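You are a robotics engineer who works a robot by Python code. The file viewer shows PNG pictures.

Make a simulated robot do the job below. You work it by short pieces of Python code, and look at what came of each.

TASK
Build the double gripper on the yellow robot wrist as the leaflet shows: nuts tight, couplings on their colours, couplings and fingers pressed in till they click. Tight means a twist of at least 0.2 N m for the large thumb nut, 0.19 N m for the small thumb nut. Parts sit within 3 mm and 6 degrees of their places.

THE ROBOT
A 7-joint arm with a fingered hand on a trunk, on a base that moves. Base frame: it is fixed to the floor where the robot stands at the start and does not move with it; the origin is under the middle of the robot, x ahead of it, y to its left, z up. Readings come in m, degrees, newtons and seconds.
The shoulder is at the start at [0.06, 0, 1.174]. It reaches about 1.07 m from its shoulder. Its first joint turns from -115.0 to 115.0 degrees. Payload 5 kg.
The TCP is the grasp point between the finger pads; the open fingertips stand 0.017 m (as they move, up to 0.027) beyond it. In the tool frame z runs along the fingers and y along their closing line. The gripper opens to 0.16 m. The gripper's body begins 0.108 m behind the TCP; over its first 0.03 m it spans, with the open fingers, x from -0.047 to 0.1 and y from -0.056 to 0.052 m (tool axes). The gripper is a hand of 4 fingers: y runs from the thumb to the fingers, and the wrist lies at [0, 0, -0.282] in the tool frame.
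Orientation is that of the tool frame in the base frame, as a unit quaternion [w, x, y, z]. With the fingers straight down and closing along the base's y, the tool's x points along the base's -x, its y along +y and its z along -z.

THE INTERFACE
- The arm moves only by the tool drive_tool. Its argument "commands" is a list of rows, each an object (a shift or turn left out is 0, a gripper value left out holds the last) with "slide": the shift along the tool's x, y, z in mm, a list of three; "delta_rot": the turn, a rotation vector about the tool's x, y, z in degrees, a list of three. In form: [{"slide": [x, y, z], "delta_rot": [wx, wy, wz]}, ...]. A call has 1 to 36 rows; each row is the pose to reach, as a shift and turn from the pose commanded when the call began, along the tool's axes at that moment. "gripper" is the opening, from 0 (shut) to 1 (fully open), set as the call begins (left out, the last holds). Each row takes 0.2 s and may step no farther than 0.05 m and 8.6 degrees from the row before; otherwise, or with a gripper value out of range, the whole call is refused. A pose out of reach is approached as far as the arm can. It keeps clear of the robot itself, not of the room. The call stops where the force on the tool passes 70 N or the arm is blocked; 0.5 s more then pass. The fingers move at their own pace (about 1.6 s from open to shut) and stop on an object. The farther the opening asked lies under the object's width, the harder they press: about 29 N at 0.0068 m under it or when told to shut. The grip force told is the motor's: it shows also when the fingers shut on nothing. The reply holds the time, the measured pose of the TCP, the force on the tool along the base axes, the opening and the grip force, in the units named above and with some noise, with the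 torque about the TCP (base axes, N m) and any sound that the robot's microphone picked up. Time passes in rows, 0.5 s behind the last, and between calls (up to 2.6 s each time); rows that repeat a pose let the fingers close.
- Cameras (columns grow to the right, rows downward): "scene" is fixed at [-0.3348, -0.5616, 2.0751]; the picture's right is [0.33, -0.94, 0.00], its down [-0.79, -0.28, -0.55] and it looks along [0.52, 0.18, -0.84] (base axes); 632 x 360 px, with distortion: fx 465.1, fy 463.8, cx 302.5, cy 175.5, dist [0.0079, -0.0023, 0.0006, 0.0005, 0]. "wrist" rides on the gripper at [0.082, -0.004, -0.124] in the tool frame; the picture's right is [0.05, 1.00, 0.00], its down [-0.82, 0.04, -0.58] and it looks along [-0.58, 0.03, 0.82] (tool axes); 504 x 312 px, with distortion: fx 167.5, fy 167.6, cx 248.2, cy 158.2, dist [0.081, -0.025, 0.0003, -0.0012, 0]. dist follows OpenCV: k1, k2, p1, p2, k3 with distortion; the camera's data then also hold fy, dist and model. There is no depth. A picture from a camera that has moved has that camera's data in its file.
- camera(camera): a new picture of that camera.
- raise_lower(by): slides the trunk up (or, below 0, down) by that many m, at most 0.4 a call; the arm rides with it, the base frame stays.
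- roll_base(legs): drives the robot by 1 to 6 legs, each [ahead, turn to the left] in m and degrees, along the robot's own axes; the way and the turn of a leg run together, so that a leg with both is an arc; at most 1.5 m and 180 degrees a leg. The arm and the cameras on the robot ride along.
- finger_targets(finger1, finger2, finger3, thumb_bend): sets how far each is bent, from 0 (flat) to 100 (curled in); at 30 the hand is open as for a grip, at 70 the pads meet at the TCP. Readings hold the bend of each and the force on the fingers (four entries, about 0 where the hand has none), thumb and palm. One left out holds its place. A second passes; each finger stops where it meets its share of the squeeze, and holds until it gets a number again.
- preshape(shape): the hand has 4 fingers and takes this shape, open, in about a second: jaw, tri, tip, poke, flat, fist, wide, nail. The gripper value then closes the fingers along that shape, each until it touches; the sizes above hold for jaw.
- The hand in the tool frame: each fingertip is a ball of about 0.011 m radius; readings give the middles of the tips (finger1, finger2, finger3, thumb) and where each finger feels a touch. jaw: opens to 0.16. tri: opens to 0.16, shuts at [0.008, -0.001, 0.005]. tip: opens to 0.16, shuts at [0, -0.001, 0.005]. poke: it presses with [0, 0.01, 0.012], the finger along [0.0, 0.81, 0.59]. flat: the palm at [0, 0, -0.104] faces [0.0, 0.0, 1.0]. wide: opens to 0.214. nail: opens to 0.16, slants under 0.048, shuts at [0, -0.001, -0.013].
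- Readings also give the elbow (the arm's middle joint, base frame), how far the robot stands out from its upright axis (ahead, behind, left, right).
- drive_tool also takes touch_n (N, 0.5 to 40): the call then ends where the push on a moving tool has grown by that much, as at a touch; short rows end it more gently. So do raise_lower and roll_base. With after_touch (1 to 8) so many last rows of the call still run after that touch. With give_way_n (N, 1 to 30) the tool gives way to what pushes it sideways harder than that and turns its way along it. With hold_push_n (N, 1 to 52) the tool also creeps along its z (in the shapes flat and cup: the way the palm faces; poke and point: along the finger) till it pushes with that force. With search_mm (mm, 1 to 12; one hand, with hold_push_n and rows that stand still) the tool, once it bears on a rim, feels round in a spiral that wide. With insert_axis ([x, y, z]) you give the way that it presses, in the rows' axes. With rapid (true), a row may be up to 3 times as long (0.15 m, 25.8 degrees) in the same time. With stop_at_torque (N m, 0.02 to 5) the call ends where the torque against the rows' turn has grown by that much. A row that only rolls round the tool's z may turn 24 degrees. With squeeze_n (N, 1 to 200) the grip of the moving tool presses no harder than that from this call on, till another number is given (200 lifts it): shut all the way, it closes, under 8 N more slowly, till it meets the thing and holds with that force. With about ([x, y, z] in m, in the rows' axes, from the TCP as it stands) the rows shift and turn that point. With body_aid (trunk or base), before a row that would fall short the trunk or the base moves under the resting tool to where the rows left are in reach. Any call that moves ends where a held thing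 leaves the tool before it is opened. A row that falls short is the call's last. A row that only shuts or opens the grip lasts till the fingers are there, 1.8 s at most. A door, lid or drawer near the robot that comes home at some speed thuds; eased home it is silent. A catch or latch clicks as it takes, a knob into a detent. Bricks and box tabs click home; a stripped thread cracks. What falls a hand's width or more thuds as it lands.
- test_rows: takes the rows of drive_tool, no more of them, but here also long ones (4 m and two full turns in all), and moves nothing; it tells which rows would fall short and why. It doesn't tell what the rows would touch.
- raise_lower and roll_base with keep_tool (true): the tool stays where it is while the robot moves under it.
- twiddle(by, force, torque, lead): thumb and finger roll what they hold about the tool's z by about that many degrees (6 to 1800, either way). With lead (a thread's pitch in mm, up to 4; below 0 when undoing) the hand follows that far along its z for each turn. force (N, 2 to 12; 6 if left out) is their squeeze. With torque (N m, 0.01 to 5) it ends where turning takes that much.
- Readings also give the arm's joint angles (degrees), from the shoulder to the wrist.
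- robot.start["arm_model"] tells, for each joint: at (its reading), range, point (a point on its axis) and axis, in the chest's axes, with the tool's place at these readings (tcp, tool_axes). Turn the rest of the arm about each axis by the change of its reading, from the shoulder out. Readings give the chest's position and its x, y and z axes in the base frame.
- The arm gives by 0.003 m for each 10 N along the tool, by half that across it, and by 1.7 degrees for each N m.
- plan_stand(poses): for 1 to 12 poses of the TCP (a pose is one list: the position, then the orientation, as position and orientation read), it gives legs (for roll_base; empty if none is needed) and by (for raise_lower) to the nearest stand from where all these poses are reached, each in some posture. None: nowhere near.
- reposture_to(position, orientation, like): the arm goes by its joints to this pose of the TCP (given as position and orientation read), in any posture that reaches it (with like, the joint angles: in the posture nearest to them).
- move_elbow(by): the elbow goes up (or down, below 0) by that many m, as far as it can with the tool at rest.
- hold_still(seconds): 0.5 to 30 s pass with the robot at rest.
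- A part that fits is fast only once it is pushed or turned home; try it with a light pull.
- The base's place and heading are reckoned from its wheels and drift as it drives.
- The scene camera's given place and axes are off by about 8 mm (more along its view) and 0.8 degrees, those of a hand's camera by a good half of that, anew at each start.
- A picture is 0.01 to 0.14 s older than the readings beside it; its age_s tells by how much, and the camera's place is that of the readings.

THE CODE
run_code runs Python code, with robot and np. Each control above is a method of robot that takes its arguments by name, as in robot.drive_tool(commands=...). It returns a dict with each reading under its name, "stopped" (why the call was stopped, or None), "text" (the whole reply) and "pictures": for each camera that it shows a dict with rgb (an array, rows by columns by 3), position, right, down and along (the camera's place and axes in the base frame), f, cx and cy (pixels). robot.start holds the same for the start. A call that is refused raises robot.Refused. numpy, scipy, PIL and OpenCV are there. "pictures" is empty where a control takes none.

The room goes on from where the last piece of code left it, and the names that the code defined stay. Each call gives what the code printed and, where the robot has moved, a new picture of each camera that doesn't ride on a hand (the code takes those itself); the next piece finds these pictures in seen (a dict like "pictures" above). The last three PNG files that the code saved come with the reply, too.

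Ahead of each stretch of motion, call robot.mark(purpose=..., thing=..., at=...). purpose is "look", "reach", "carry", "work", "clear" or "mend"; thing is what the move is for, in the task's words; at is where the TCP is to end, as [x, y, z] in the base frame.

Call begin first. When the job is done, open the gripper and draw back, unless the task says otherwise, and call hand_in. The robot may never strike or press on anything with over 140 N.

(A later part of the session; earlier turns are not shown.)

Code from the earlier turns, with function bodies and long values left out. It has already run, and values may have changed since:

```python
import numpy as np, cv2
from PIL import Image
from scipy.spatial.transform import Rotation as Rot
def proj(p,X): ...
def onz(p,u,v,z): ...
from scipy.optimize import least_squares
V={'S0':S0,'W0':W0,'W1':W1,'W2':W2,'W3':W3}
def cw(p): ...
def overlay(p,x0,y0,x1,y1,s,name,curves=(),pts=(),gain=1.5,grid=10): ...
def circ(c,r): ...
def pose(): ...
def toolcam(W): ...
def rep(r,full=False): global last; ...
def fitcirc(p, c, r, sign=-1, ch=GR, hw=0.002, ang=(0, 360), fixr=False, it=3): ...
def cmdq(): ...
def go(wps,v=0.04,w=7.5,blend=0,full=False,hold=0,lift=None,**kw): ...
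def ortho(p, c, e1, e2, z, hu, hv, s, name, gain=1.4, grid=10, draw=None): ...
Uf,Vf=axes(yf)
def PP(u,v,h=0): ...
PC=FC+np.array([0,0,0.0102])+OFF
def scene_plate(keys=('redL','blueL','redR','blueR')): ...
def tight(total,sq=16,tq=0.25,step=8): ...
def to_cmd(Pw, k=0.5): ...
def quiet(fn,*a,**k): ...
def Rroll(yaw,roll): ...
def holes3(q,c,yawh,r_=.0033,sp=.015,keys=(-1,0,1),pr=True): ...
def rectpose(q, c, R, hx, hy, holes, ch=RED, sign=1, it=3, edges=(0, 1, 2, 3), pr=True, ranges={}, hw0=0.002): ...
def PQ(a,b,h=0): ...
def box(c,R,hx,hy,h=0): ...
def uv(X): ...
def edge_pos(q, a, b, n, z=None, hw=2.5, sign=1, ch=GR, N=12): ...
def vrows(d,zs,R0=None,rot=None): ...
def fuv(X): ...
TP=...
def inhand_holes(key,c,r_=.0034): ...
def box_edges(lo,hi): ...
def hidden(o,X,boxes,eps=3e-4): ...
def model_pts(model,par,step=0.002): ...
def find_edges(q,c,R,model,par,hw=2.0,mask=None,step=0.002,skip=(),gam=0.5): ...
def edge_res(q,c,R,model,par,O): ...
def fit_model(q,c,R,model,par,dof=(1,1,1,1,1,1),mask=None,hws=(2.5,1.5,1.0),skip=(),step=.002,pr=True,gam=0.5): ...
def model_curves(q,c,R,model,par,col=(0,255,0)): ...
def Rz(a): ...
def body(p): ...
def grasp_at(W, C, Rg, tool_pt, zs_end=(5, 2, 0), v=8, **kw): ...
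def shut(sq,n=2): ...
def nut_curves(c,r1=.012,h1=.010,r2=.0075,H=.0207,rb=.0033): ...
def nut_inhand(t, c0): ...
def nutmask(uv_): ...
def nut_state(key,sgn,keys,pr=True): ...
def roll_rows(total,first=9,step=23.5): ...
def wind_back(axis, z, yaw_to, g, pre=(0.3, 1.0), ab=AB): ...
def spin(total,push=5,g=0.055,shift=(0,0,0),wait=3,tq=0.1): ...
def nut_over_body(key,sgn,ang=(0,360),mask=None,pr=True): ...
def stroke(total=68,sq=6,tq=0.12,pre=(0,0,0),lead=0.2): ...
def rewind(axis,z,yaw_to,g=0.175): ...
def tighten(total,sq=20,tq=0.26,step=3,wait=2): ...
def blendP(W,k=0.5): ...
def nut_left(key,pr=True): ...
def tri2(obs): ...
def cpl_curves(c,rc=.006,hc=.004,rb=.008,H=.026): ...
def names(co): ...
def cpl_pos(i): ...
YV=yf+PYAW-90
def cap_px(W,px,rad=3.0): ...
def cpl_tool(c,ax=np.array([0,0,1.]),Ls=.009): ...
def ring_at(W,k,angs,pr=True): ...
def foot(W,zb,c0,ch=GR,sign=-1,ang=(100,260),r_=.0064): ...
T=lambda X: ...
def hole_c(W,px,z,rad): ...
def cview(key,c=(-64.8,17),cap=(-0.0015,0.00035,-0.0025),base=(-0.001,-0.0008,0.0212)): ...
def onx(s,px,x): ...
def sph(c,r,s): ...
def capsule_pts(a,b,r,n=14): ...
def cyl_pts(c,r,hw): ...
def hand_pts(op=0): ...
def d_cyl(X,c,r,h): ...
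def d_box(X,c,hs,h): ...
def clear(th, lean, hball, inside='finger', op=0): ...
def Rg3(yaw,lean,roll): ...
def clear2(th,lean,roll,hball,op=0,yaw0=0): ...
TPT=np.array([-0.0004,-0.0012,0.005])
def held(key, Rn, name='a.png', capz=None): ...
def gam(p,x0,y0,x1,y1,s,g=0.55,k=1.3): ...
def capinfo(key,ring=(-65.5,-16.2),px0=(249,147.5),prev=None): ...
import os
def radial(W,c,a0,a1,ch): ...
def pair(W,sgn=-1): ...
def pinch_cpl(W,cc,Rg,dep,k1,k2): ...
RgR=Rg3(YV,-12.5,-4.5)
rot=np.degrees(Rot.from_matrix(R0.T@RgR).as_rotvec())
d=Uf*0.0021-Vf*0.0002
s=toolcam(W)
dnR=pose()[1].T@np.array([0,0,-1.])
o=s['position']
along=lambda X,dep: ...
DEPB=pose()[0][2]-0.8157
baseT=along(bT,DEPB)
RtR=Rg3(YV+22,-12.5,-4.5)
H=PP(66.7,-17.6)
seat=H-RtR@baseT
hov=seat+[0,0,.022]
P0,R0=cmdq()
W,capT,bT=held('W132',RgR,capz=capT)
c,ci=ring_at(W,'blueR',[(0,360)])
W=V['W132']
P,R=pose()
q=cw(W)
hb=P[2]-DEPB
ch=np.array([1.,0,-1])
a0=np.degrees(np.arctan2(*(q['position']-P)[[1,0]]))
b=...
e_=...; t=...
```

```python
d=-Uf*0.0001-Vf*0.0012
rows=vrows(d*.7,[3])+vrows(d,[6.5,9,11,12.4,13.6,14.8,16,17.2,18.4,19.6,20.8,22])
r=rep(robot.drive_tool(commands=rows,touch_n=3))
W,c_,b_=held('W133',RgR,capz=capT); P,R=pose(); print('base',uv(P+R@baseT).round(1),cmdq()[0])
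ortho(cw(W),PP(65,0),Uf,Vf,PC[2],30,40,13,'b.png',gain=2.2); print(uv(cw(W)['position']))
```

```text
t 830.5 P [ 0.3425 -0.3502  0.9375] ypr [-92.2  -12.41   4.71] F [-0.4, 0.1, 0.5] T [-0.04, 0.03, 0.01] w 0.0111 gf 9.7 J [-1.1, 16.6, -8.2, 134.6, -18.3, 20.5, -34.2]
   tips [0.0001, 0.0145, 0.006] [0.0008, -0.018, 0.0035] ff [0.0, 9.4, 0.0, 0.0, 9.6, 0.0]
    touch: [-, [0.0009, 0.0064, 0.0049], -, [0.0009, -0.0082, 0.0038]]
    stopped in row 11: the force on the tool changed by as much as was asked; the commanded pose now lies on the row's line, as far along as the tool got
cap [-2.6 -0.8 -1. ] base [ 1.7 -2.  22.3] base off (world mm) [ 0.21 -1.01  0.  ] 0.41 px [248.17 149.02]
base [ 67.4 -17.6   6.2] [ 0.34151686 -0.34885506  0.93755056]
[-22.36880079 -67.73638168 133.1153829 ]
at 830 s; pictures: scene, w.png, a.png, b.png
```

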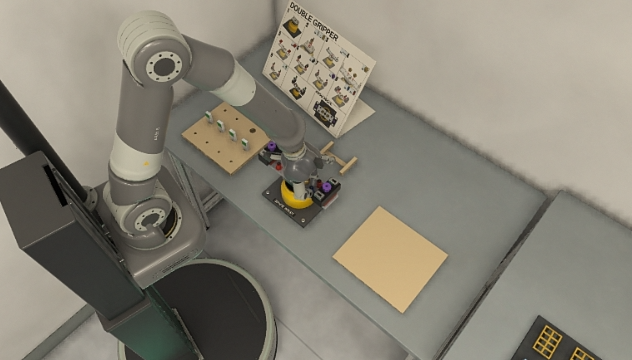

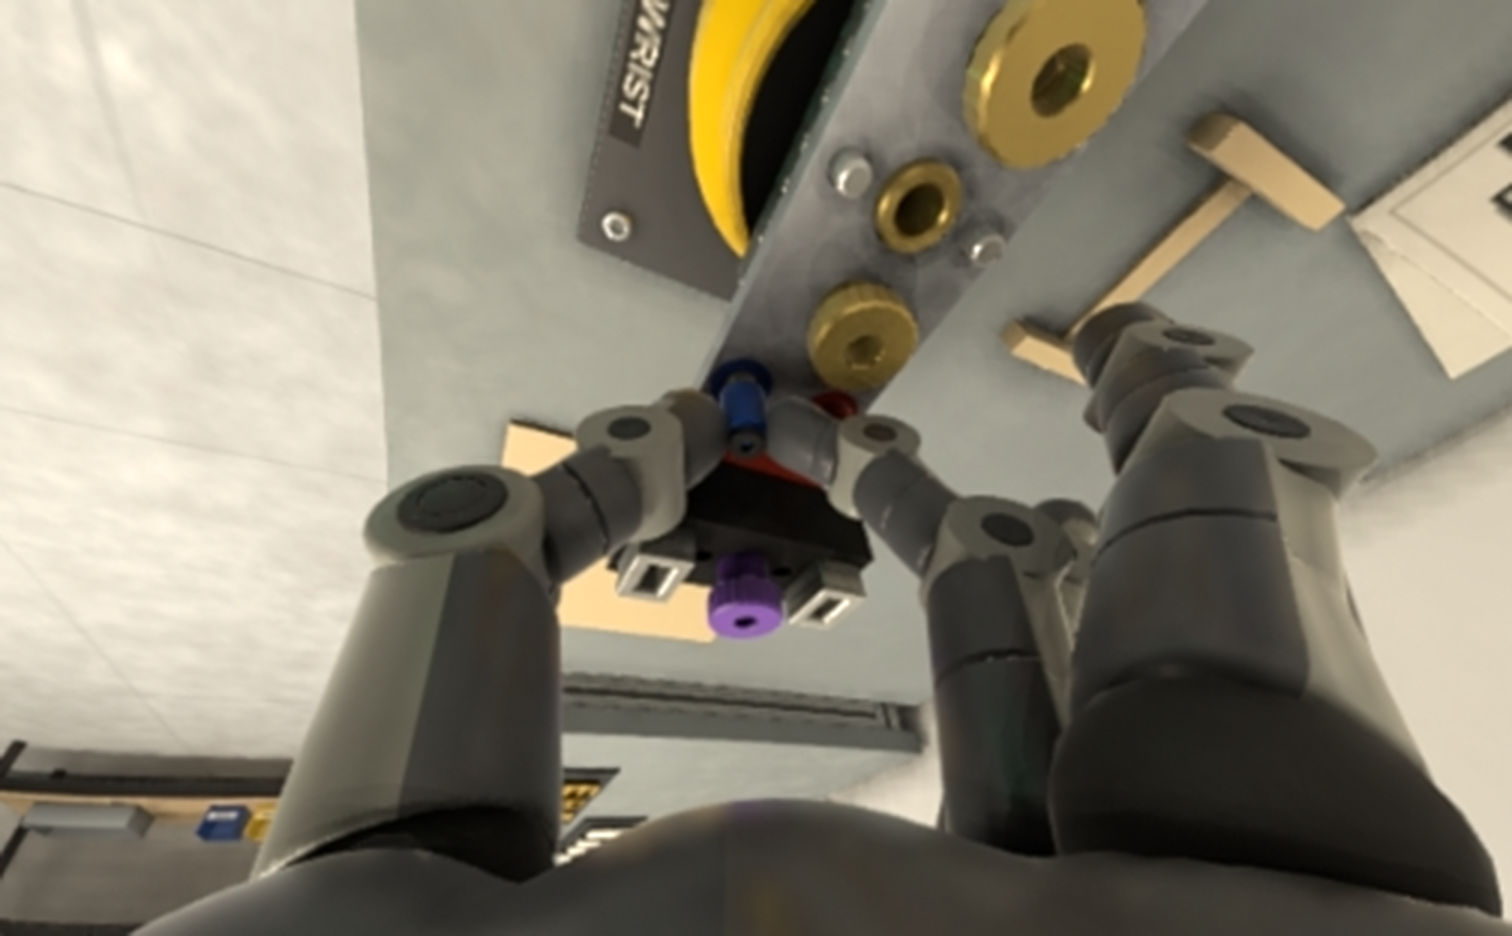

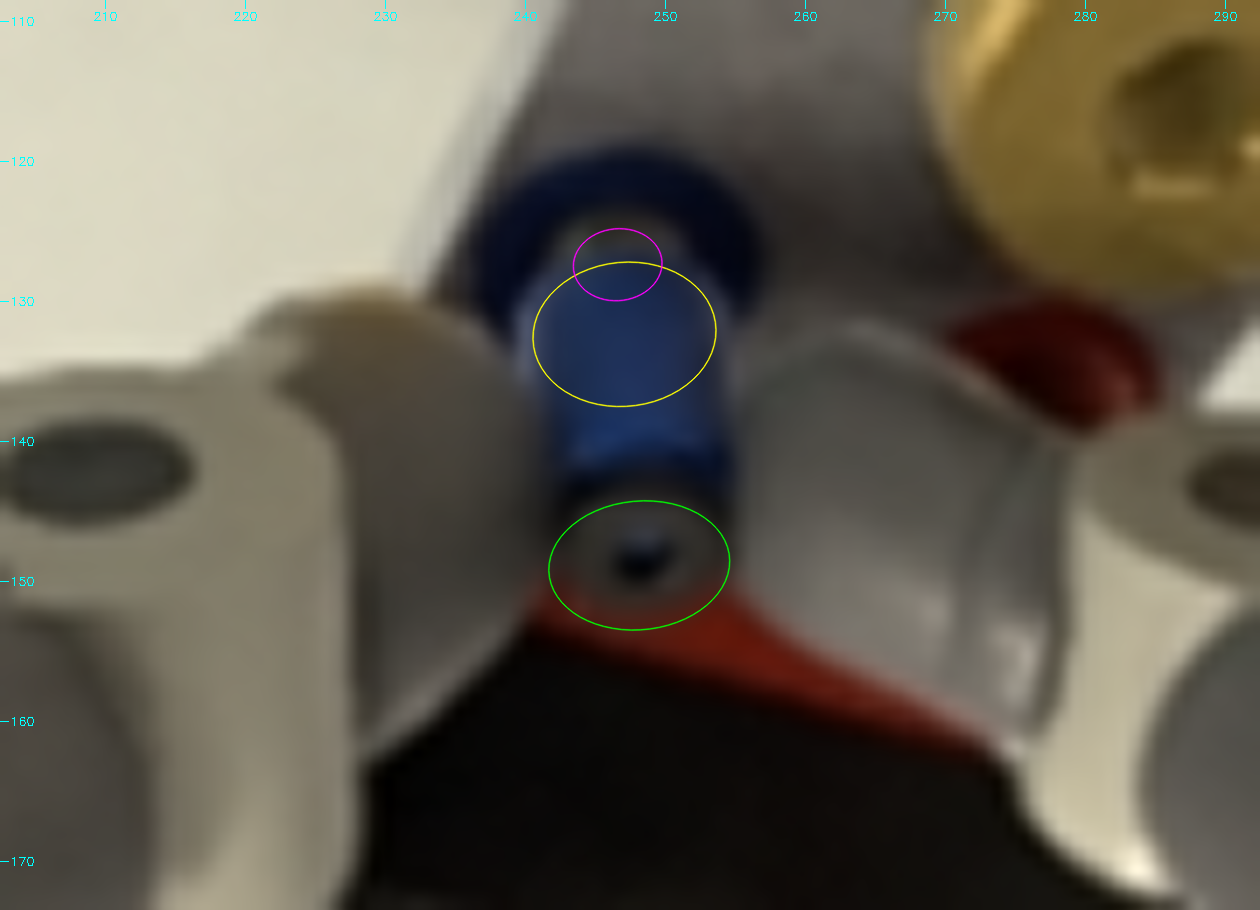

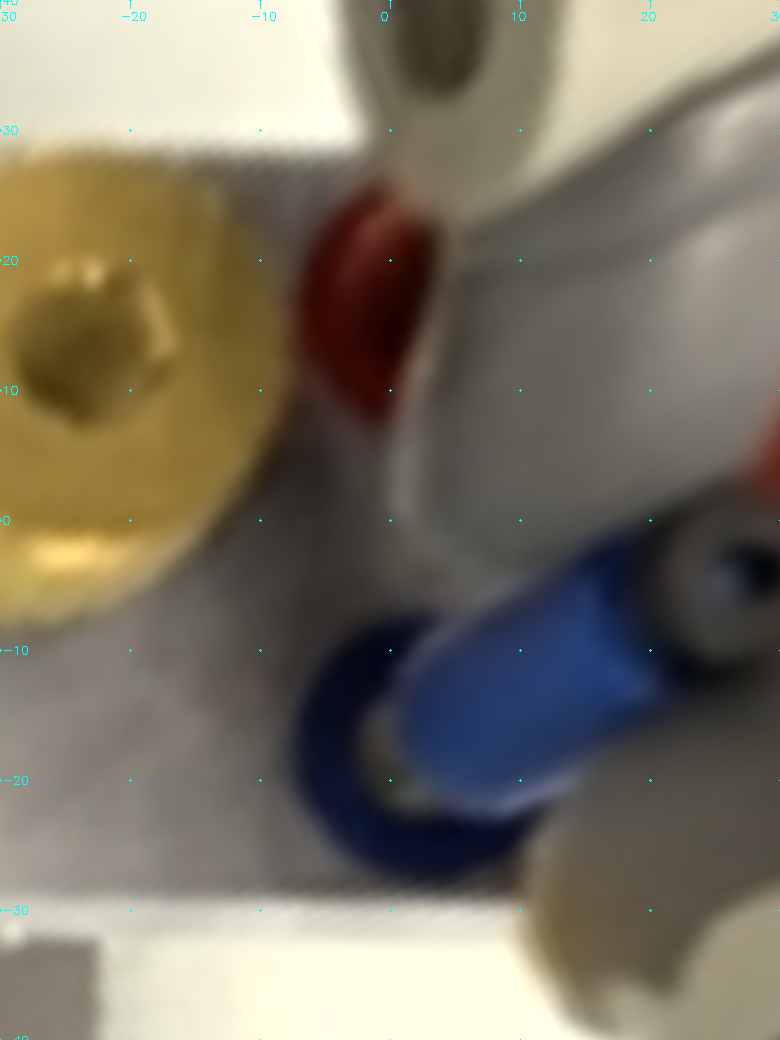

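```python
robot.mark(purpose='work',thing='blue coupling',at=(cmdq()[0]-[0,0,.007]).round(4).tolist())
r=rep(robot.drive_tool(commands=vrows(np.zeros(3),[0.2,0.6,1.5,2.7,3.9,5.1,6.3,7.5,8.7,9.9,11.1,12.3,13.3,14]),gripper=0,squeeze_n=28,touch_n=20))
print(cmdq()[0])
W,c_,b_=held('W134',RgR,capz=capT)
```

```text
t 833.6 P [ 0.3425 -0.3492  0.9292] ypr [-92.27 -12.65   4.99] F [-1.2, -1.5, 13.1] T [-0.05, -0.02, 0.02] w 0.0107 gf 27.8 J [-1.4, 17.8, -8.6, 134.8, -18.2, 18.6, -33.1]
   tips [0.0001, 0.0145, 0.006] [0.0002, -0.0167, 0.0027] ff [0.0, 28.4, 0.1, 0.1, 29.4, 0.0]
    touch: [-, [0.0015, 0.0066, 0.0046], -, [0.0001, -0.0075, 0.0038]]
    heard: snap
[ 0.34136119 -0.34887378  0.92350958]
cap [-3.6  0.1 -0.6] base [ 5.8 -1.8 21.4] base off (world mm) [1.62 4.11 0.  ] 0.45 px [249.15 149.87]
at 834 s; pictures: scene, w.png, a.png
```

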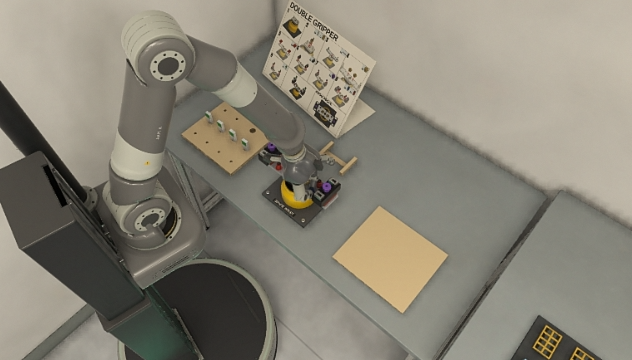

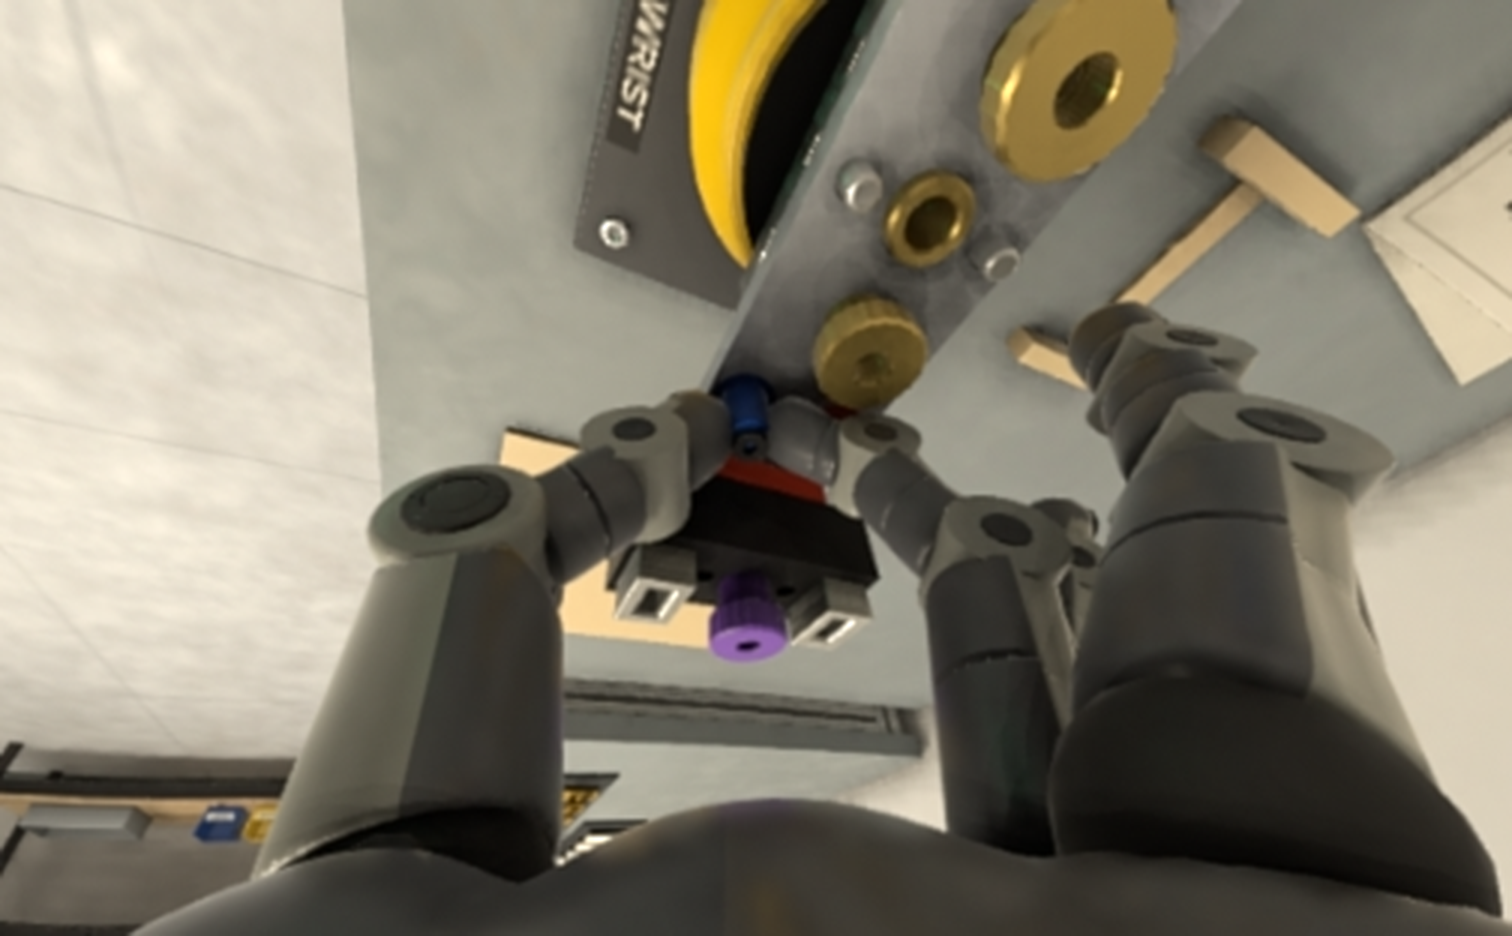

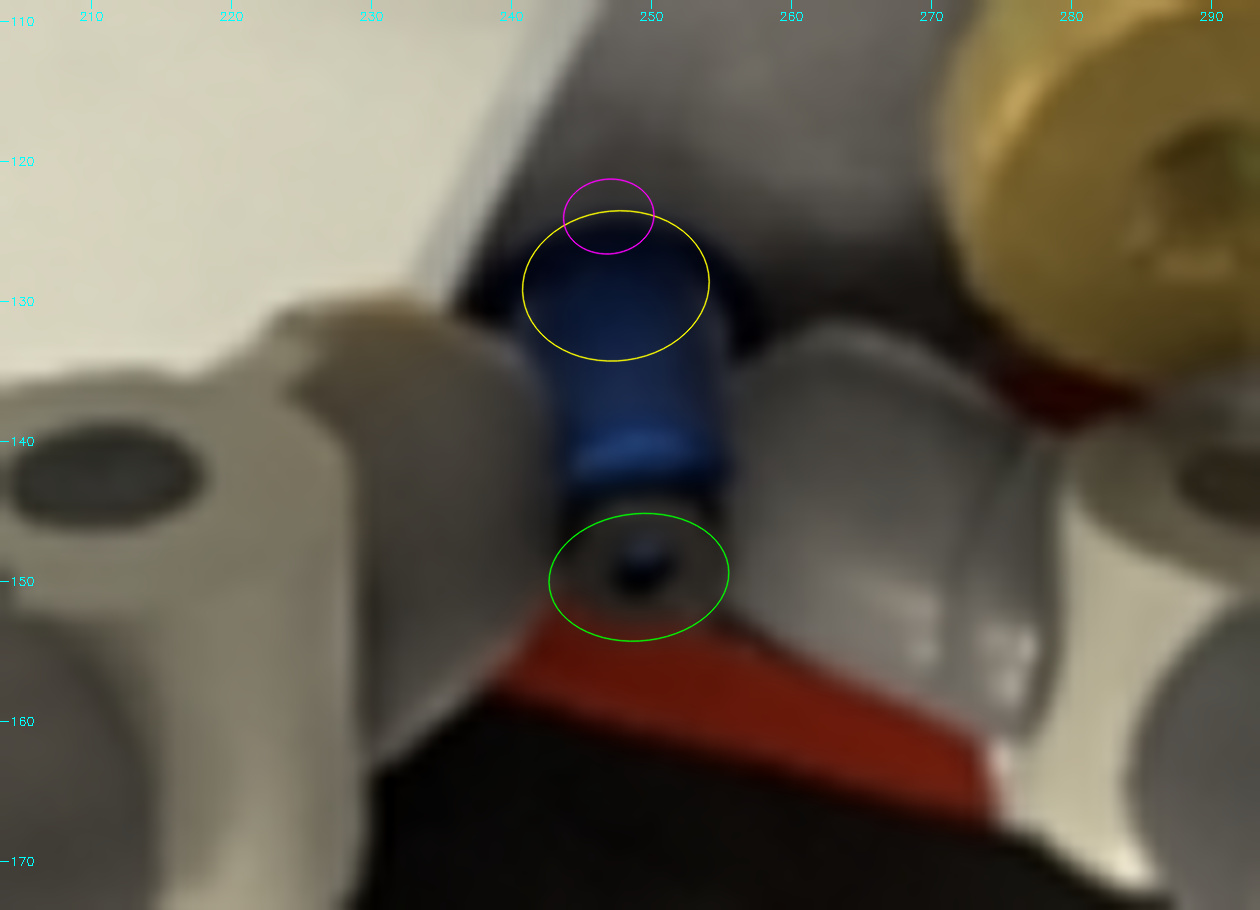

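```python
r=rep(robot.drive_tool(commands=vrows(np.zeros(3),[-3,-6,-7.8,-8.6,-8.6,-8.6])))
print(cmdq()[0])
Image.fromarray(np.hstack([gam(V['W112'],300,30,400,100,9,0.9,1.4),gam(V['W131'],330,35,430,105,9,0.9,1.4)])).save('a.png')
Image.fromarray(np.hstack([gam(V['W129'],305,25,405,95,9,0.9,1.4),gam(V['W124'],270,190,370,260,9,0.9,1.4)])).save('b.png')
```

```text
t 835.0 P [ 0.3429 -0.3494  0.9298] ypr [-92.28 -12.32   4.74] F [-0.6, -1.1, -2.0] T [-0.03, 0.0, 0.0] w 0.0105 gf 28.6 J [-1.1, 17.6, -8.3, 134.7, -18.2, 19.3, -33.5]
   tips [0.0001, 0.0145, 0.006] [0.0002, -0.0167, 0.0027] ff [0.0, 25.9, 0.0, 0.0, 25.8, 0.0]
    mean force: [0.14, -0.46, -2.56]
    touch: [-, [0.0008, 0.007, 0.005], -, [0.0001, -0.0074, 0.0043]]
[ 0.34135584 -0.34909577  0.93194504]
at 835 s; pictures: scene, a.png, b.png
```

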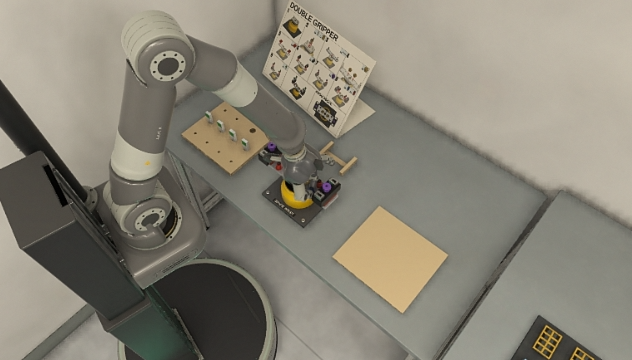

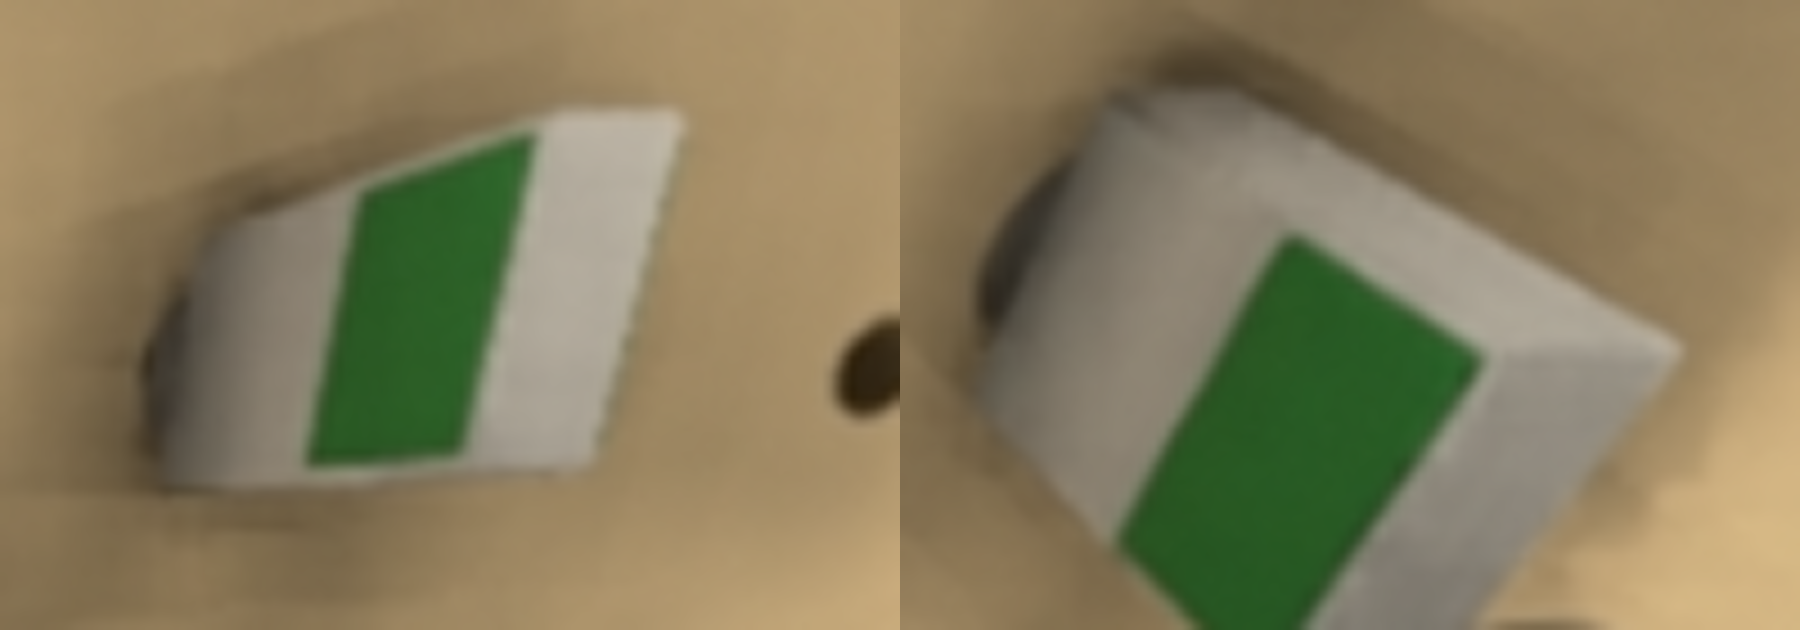

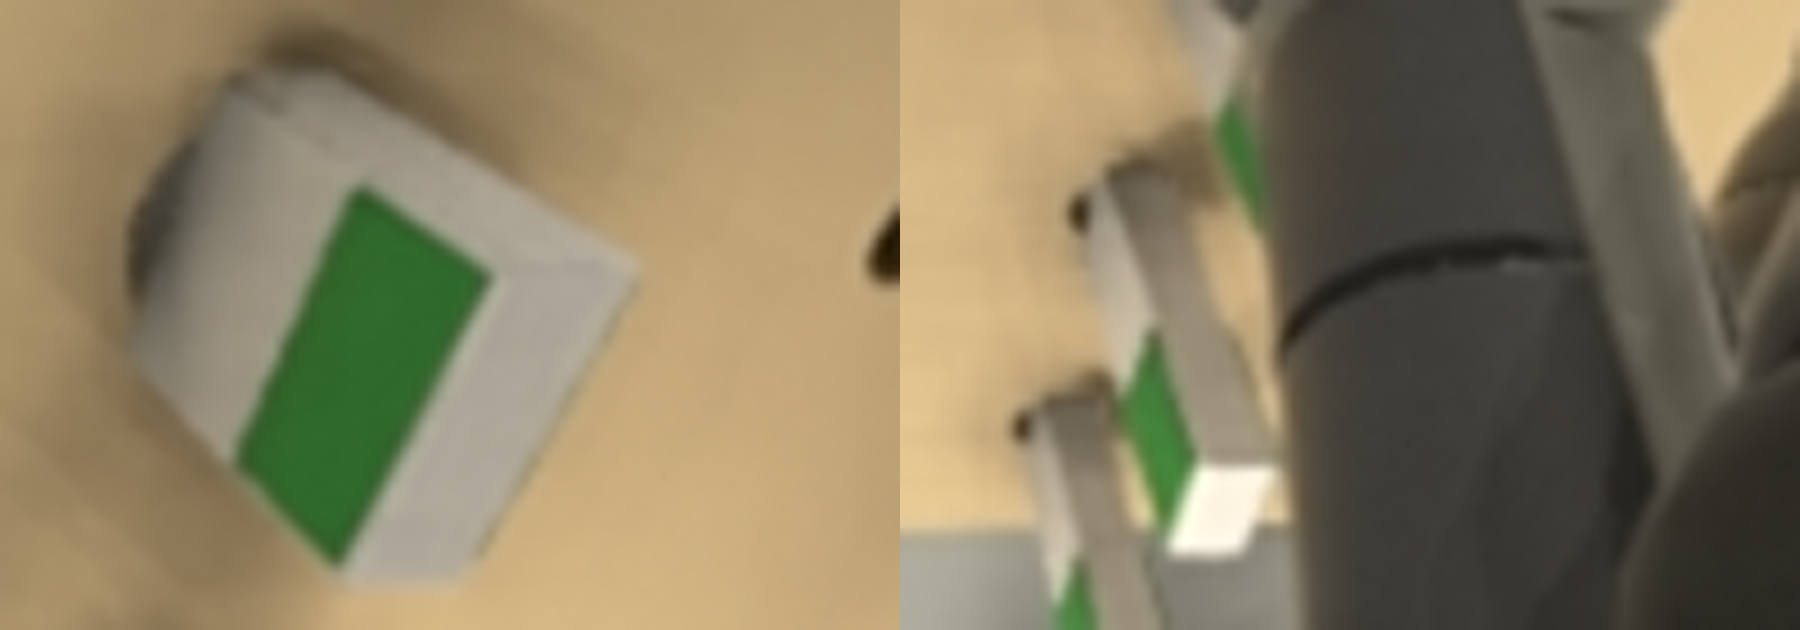

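```python
for f in ['leaf.png','leaf2.png','l1.png','l2.png','l3.png']:
    im=Image.open(f); print(f,im.size)
Image.open('leaf.png').save('c1.png'); Image.open('leaf2.png').save('c2.png'); Image.open('l3.png').save('c3.png')
```

```text
leaf.png (1400, 1100)
leaf2.png (2016, 1248)
l1.png (1650, 780)
l2.png (1560, 804)
l3.png (1080, 1323)
at 835 s; pictures: c1.png, c3.png
```

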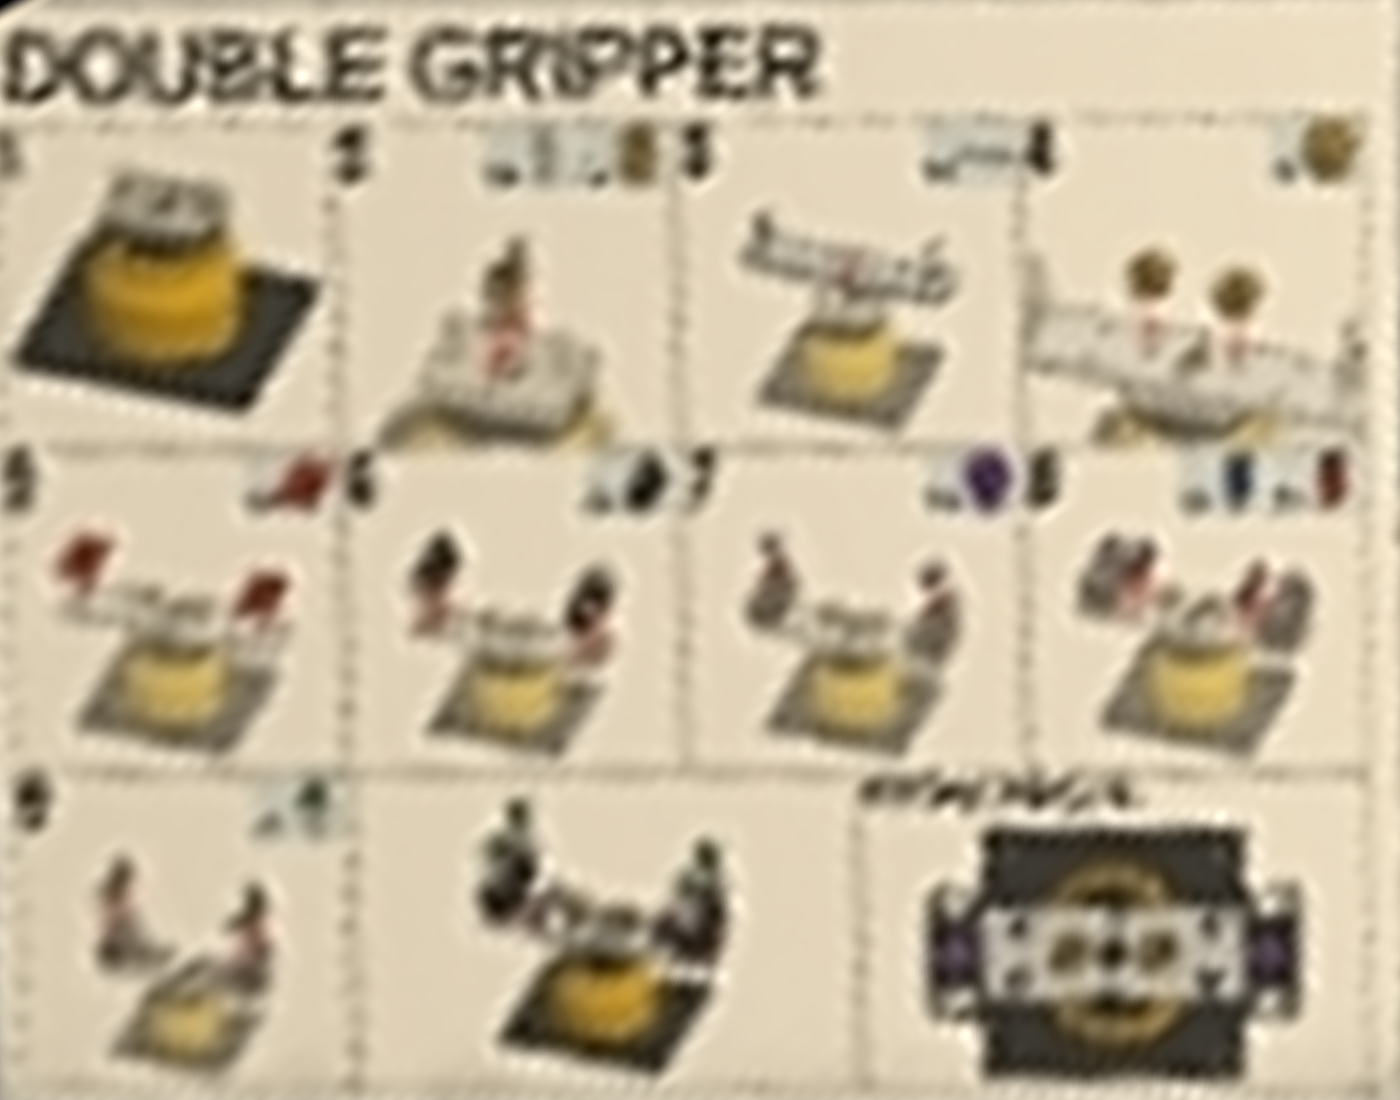

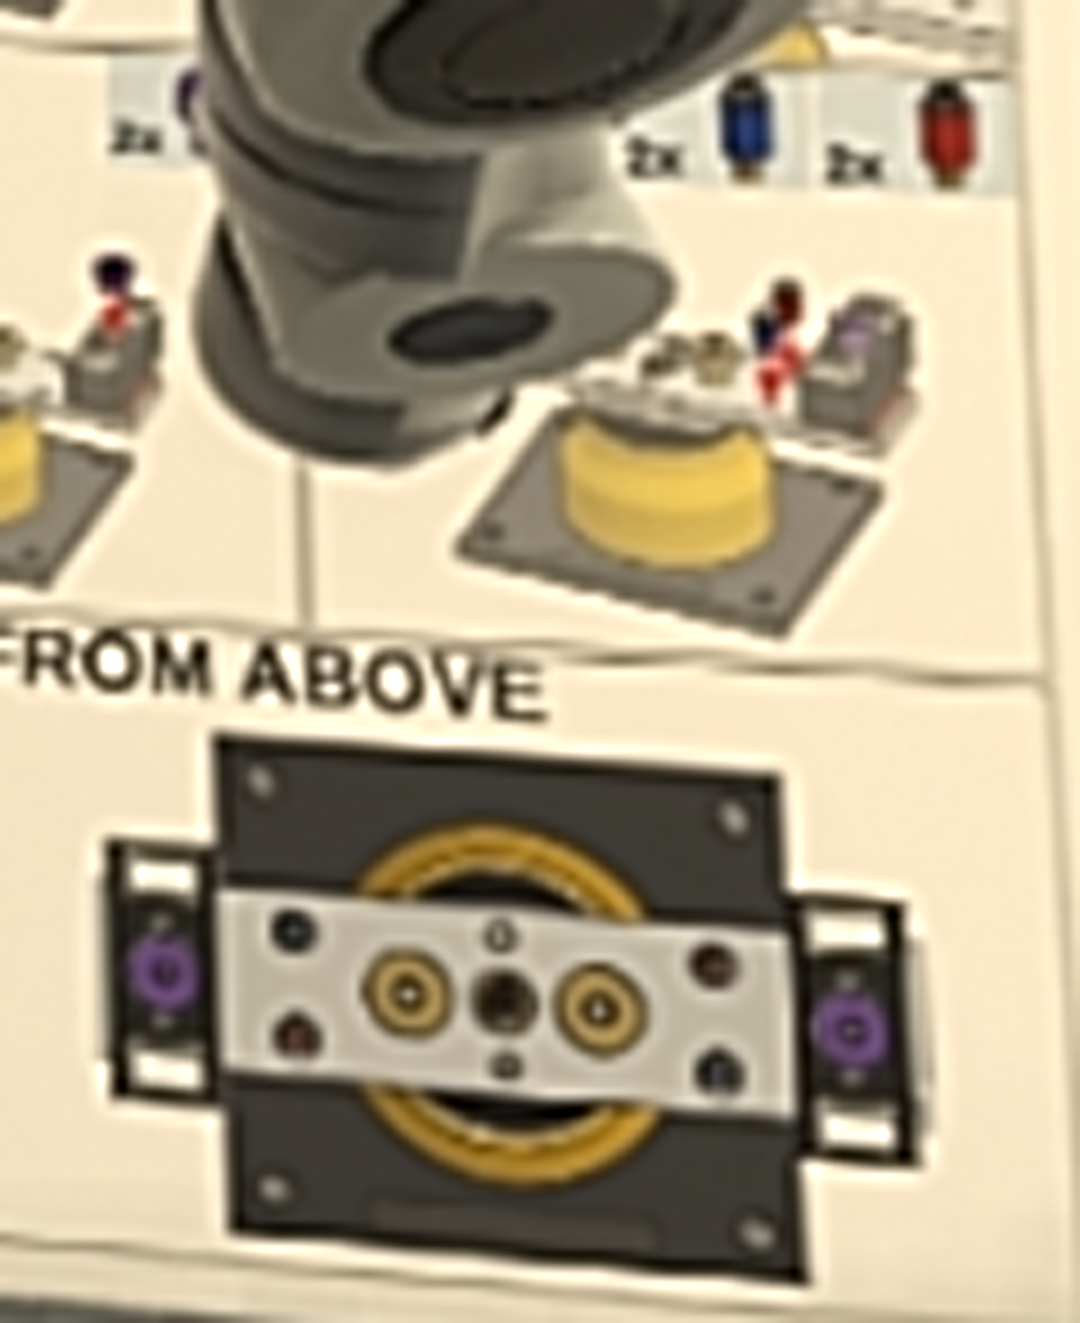

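```python
def wf(p):
    # origin: middle of the top face, x along the wide side, z up (mm)
    w,t,h,pw,pt,z0,z1=np.array(p)/1e3
    return [((-w,-t,-h),(w,t,0)),((-pw,-t-pt,-z1),(pw,-t,-z0)),((-pw,t,-z1),(pw,t+pt,-z0))]
WP=np.array([11,5,46,10,0.7,1,18.]); RU=np.c_[Uf,Vf,[0,0,1]]
def wf_pos(i): X=TP(-250.3-60*i,11.5); X[2]=0.862; return X
sets=[('W112',2),('W111',2),('W131',3),('W129',3)]
ims=[]
for k,i in sets:
    q=cw(V[k]); c=wf_pos(i); px=proj(q,c-[0,0,.02])[0]; x0,y0=int(px[0]-45),int(max(px[1]-42,0))
    overlay(q,x0,y0,x0+90,y0+84,9,'t.png',curves=model_curves(q,c,RU,wf,WP),gain=1.5); ims.append(np.array(Image.open('t.png')))
Image.fromarray(np.vstack([np.hstack(ims[:2]),np.hstack(ims[2:])])).save('a.png')
```

```text
at 835 s; pictures: t.png, a.png
```

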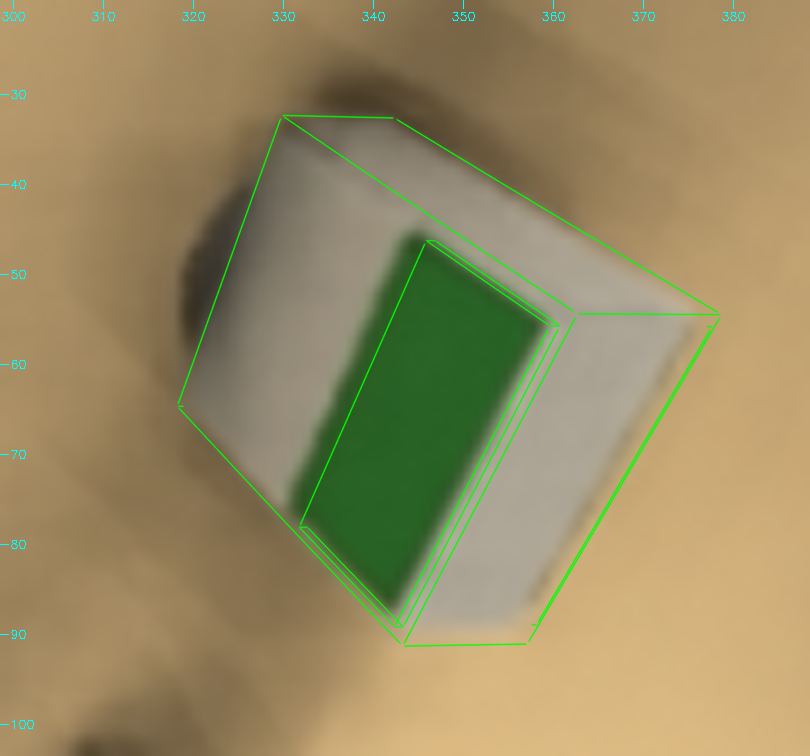

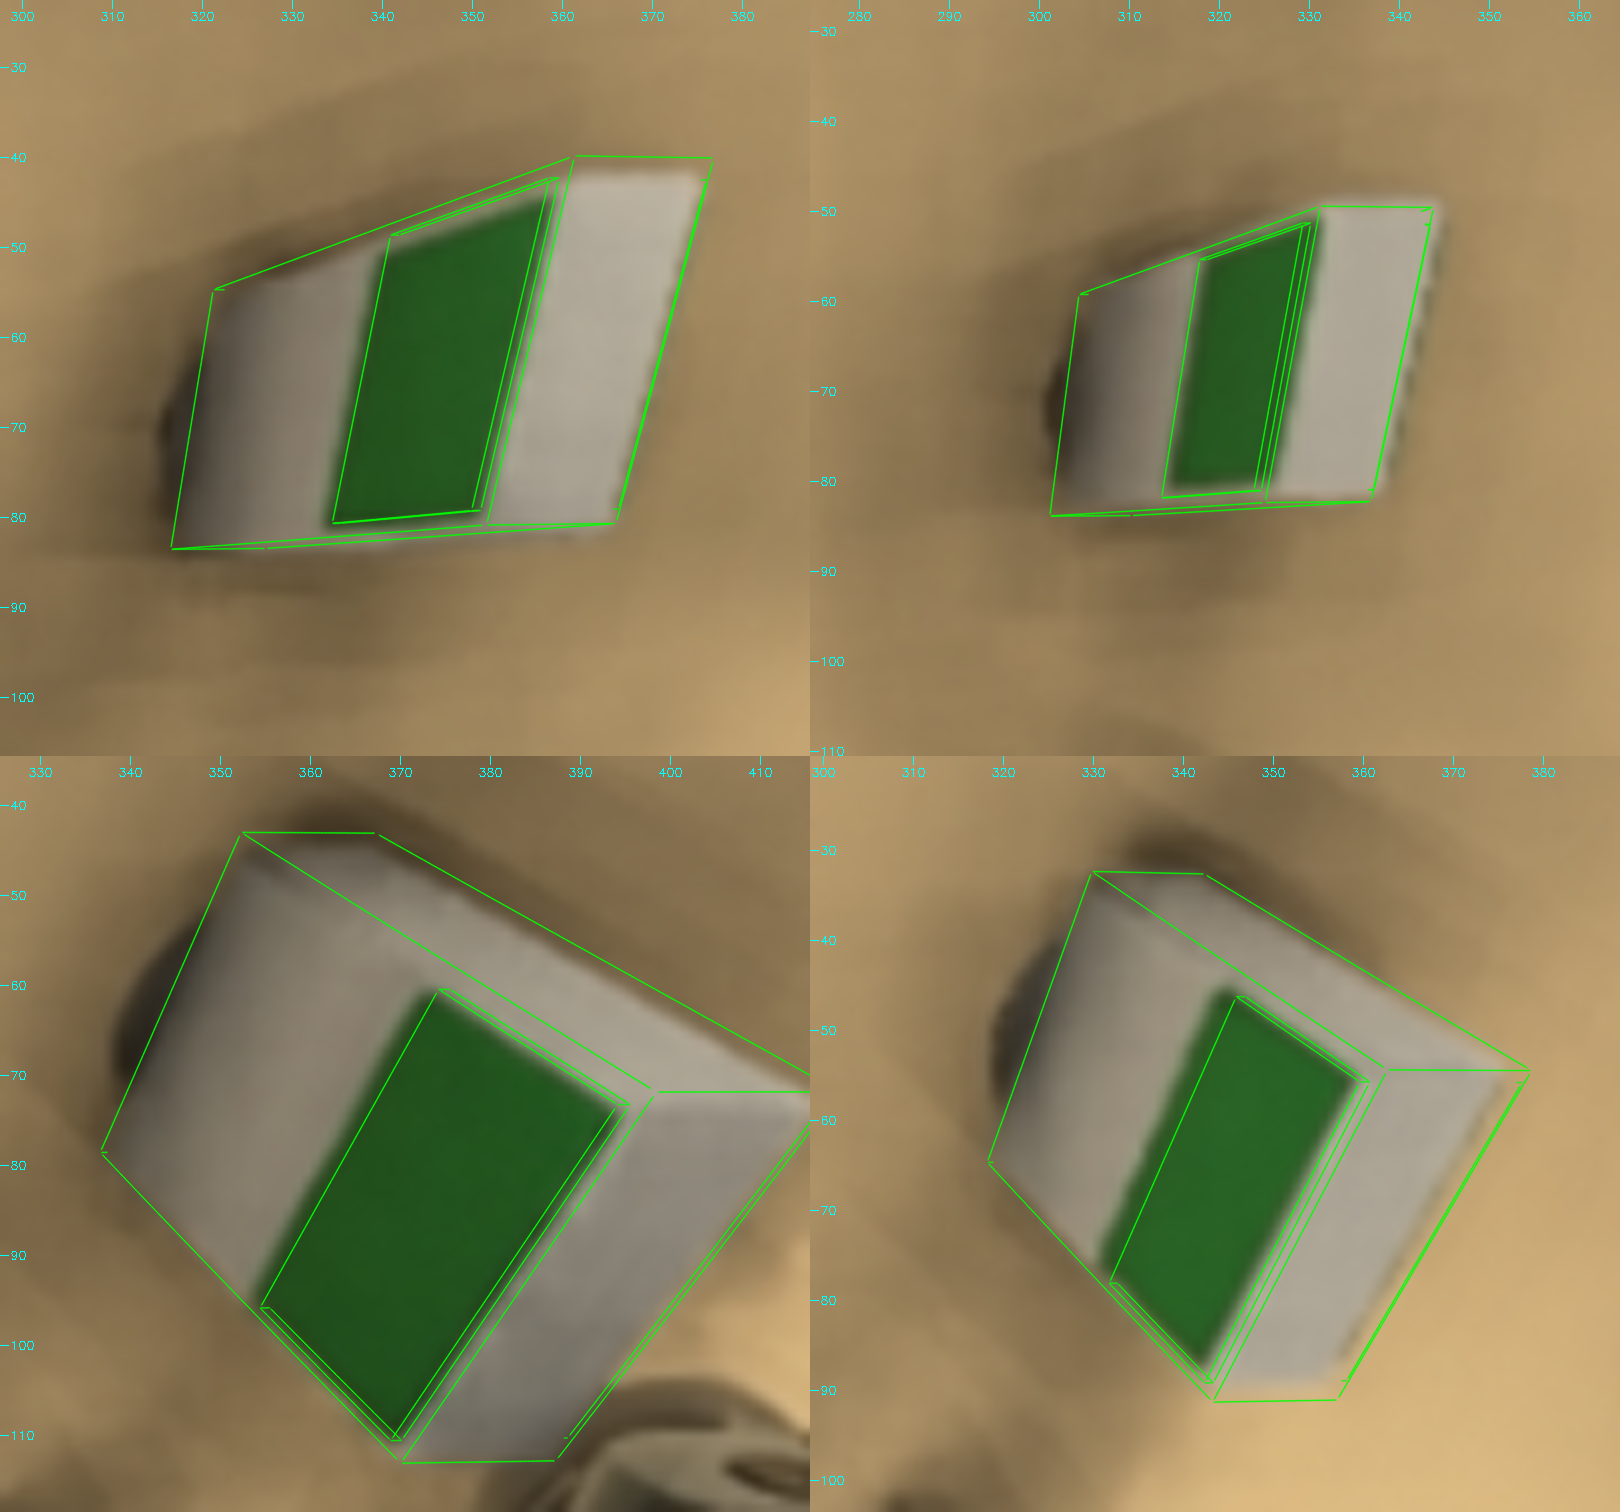

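```python
def wf(p):
    w,t,h,pw,pt,z0,z1=np.array(p)/1e3
    return [((-w,-t,-h),(w,t,0)),((-pw,-t-pt,-z1),(pw,-t-pt+1e-5,-z0))]
_,E_,I_=model_pts(wf,WP)
SK=[I_[k] for k in range(len(E_)) if I_[k][0]==1 and (np.linalg.norm(E_[k,1]-E_[k,0])<1e-4 or E_[k,0,1]>E_[12:,:,1].min()+1e-6)]
print(len(SK))
WP=np.array([10.6,4.9,45.5,9.8,0.6,1,18.5])
cs=[wf_pos(i)-[0,0,.0008] for k,i in sets]; Rs=[RU]*4
for hw in (2.5,1.5,1.2):
    Os=[find_edges(cw(V[k]),c,R_,wf,WP,hw,None,.002,SK) for (k,i),c,R_ in zip(sets,cs,Rs)]
    def f(x):
        p=WP+x[:7]; out=[x[:7]/np.array([2,2,3,2,.3,1,3])*.5]
        for j,((k,i),c,R_,O) in enumerate(zip(sets,cs,Rs,Os)):
            y=x[7+6*j:13+6*j]; cj=c+y[:3]/1e3; Rj=R_@Rot.from_rotvec(y[3:]/100).as_matrix()
            out+=[edge_res(cw(V[k]),cj,Rj,wf,p,O),[(cj[2]-p[2]/1e3-0.8157)*1e3/0.5],Rot.from_matrix(RU.T@Rj).as_rotvec()*100/np.array([.3,.3,3])]
        return np.concatenate(out)
    s=least_squares(f,np.zeros(31),loss='cauchy',f_scale=.3); x=s.x; WP=WP+x[:7]
    cs=[c+x[7+6*j:10+6*j]/1e3 for j,c in enumerate(cs)]; Rs=[R_@Rot.from_rotvec(x[10+6*j:13+6*j]/100).as_matrix() for j,R_ in enumerate(Rs)]
    print(WP.round(2),np.median(np.abs(s.fun)).round(2))
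ims=[]
for (k,i),c,R_ in zip(sets,cs,Rs):
    print(k,fuv(c).round(1),np.degrees(Rot.from_matrix(RU.T@R_).as_rotvec()).round(1))
    q=cw(V[k]); px=proj(q,c-[0,0,.02])[0]; x0,y0=int(px[0]-45),int(max(px[1]-42,0))
    overlay(q,x0,y0,x0+90,y0+84,8,'t.png',curves=model_curves(q,c,R_,wf,WP),gain=1.5); ims.append(np.array(Image.open('t.png')))
Image.fromarray(np.vstack([np.hstack(ims[:2]),np.hstack(ims[2:])])).save('a.png'); os.remove('t.png')
```

```text
8
[10.51  5.15 44.52  9.9   0.43 -0.48 18.36] 0.24
[10.28  5.22 43.81  9.94  0.3  -0.41 18.37] 0.19
[ 1.012e+01  5.610e+00  4.291e+01  1.002e+01  2.000e-02 -9.700e-01
  1.837e+01] 0.17
W112 [-369.6   13.2  858.6] [-0.  -0.  -1.3]
W111 [-370.7   13.8  858.7] [ 0.  -0.  -4.4]
W131 [-430.1   11.7  860.5] [-0.   0.   1.5]
W129 [-430.4   12.   858.6] [0.  0.  1.7]
at 835 s; pictures: a.png
```

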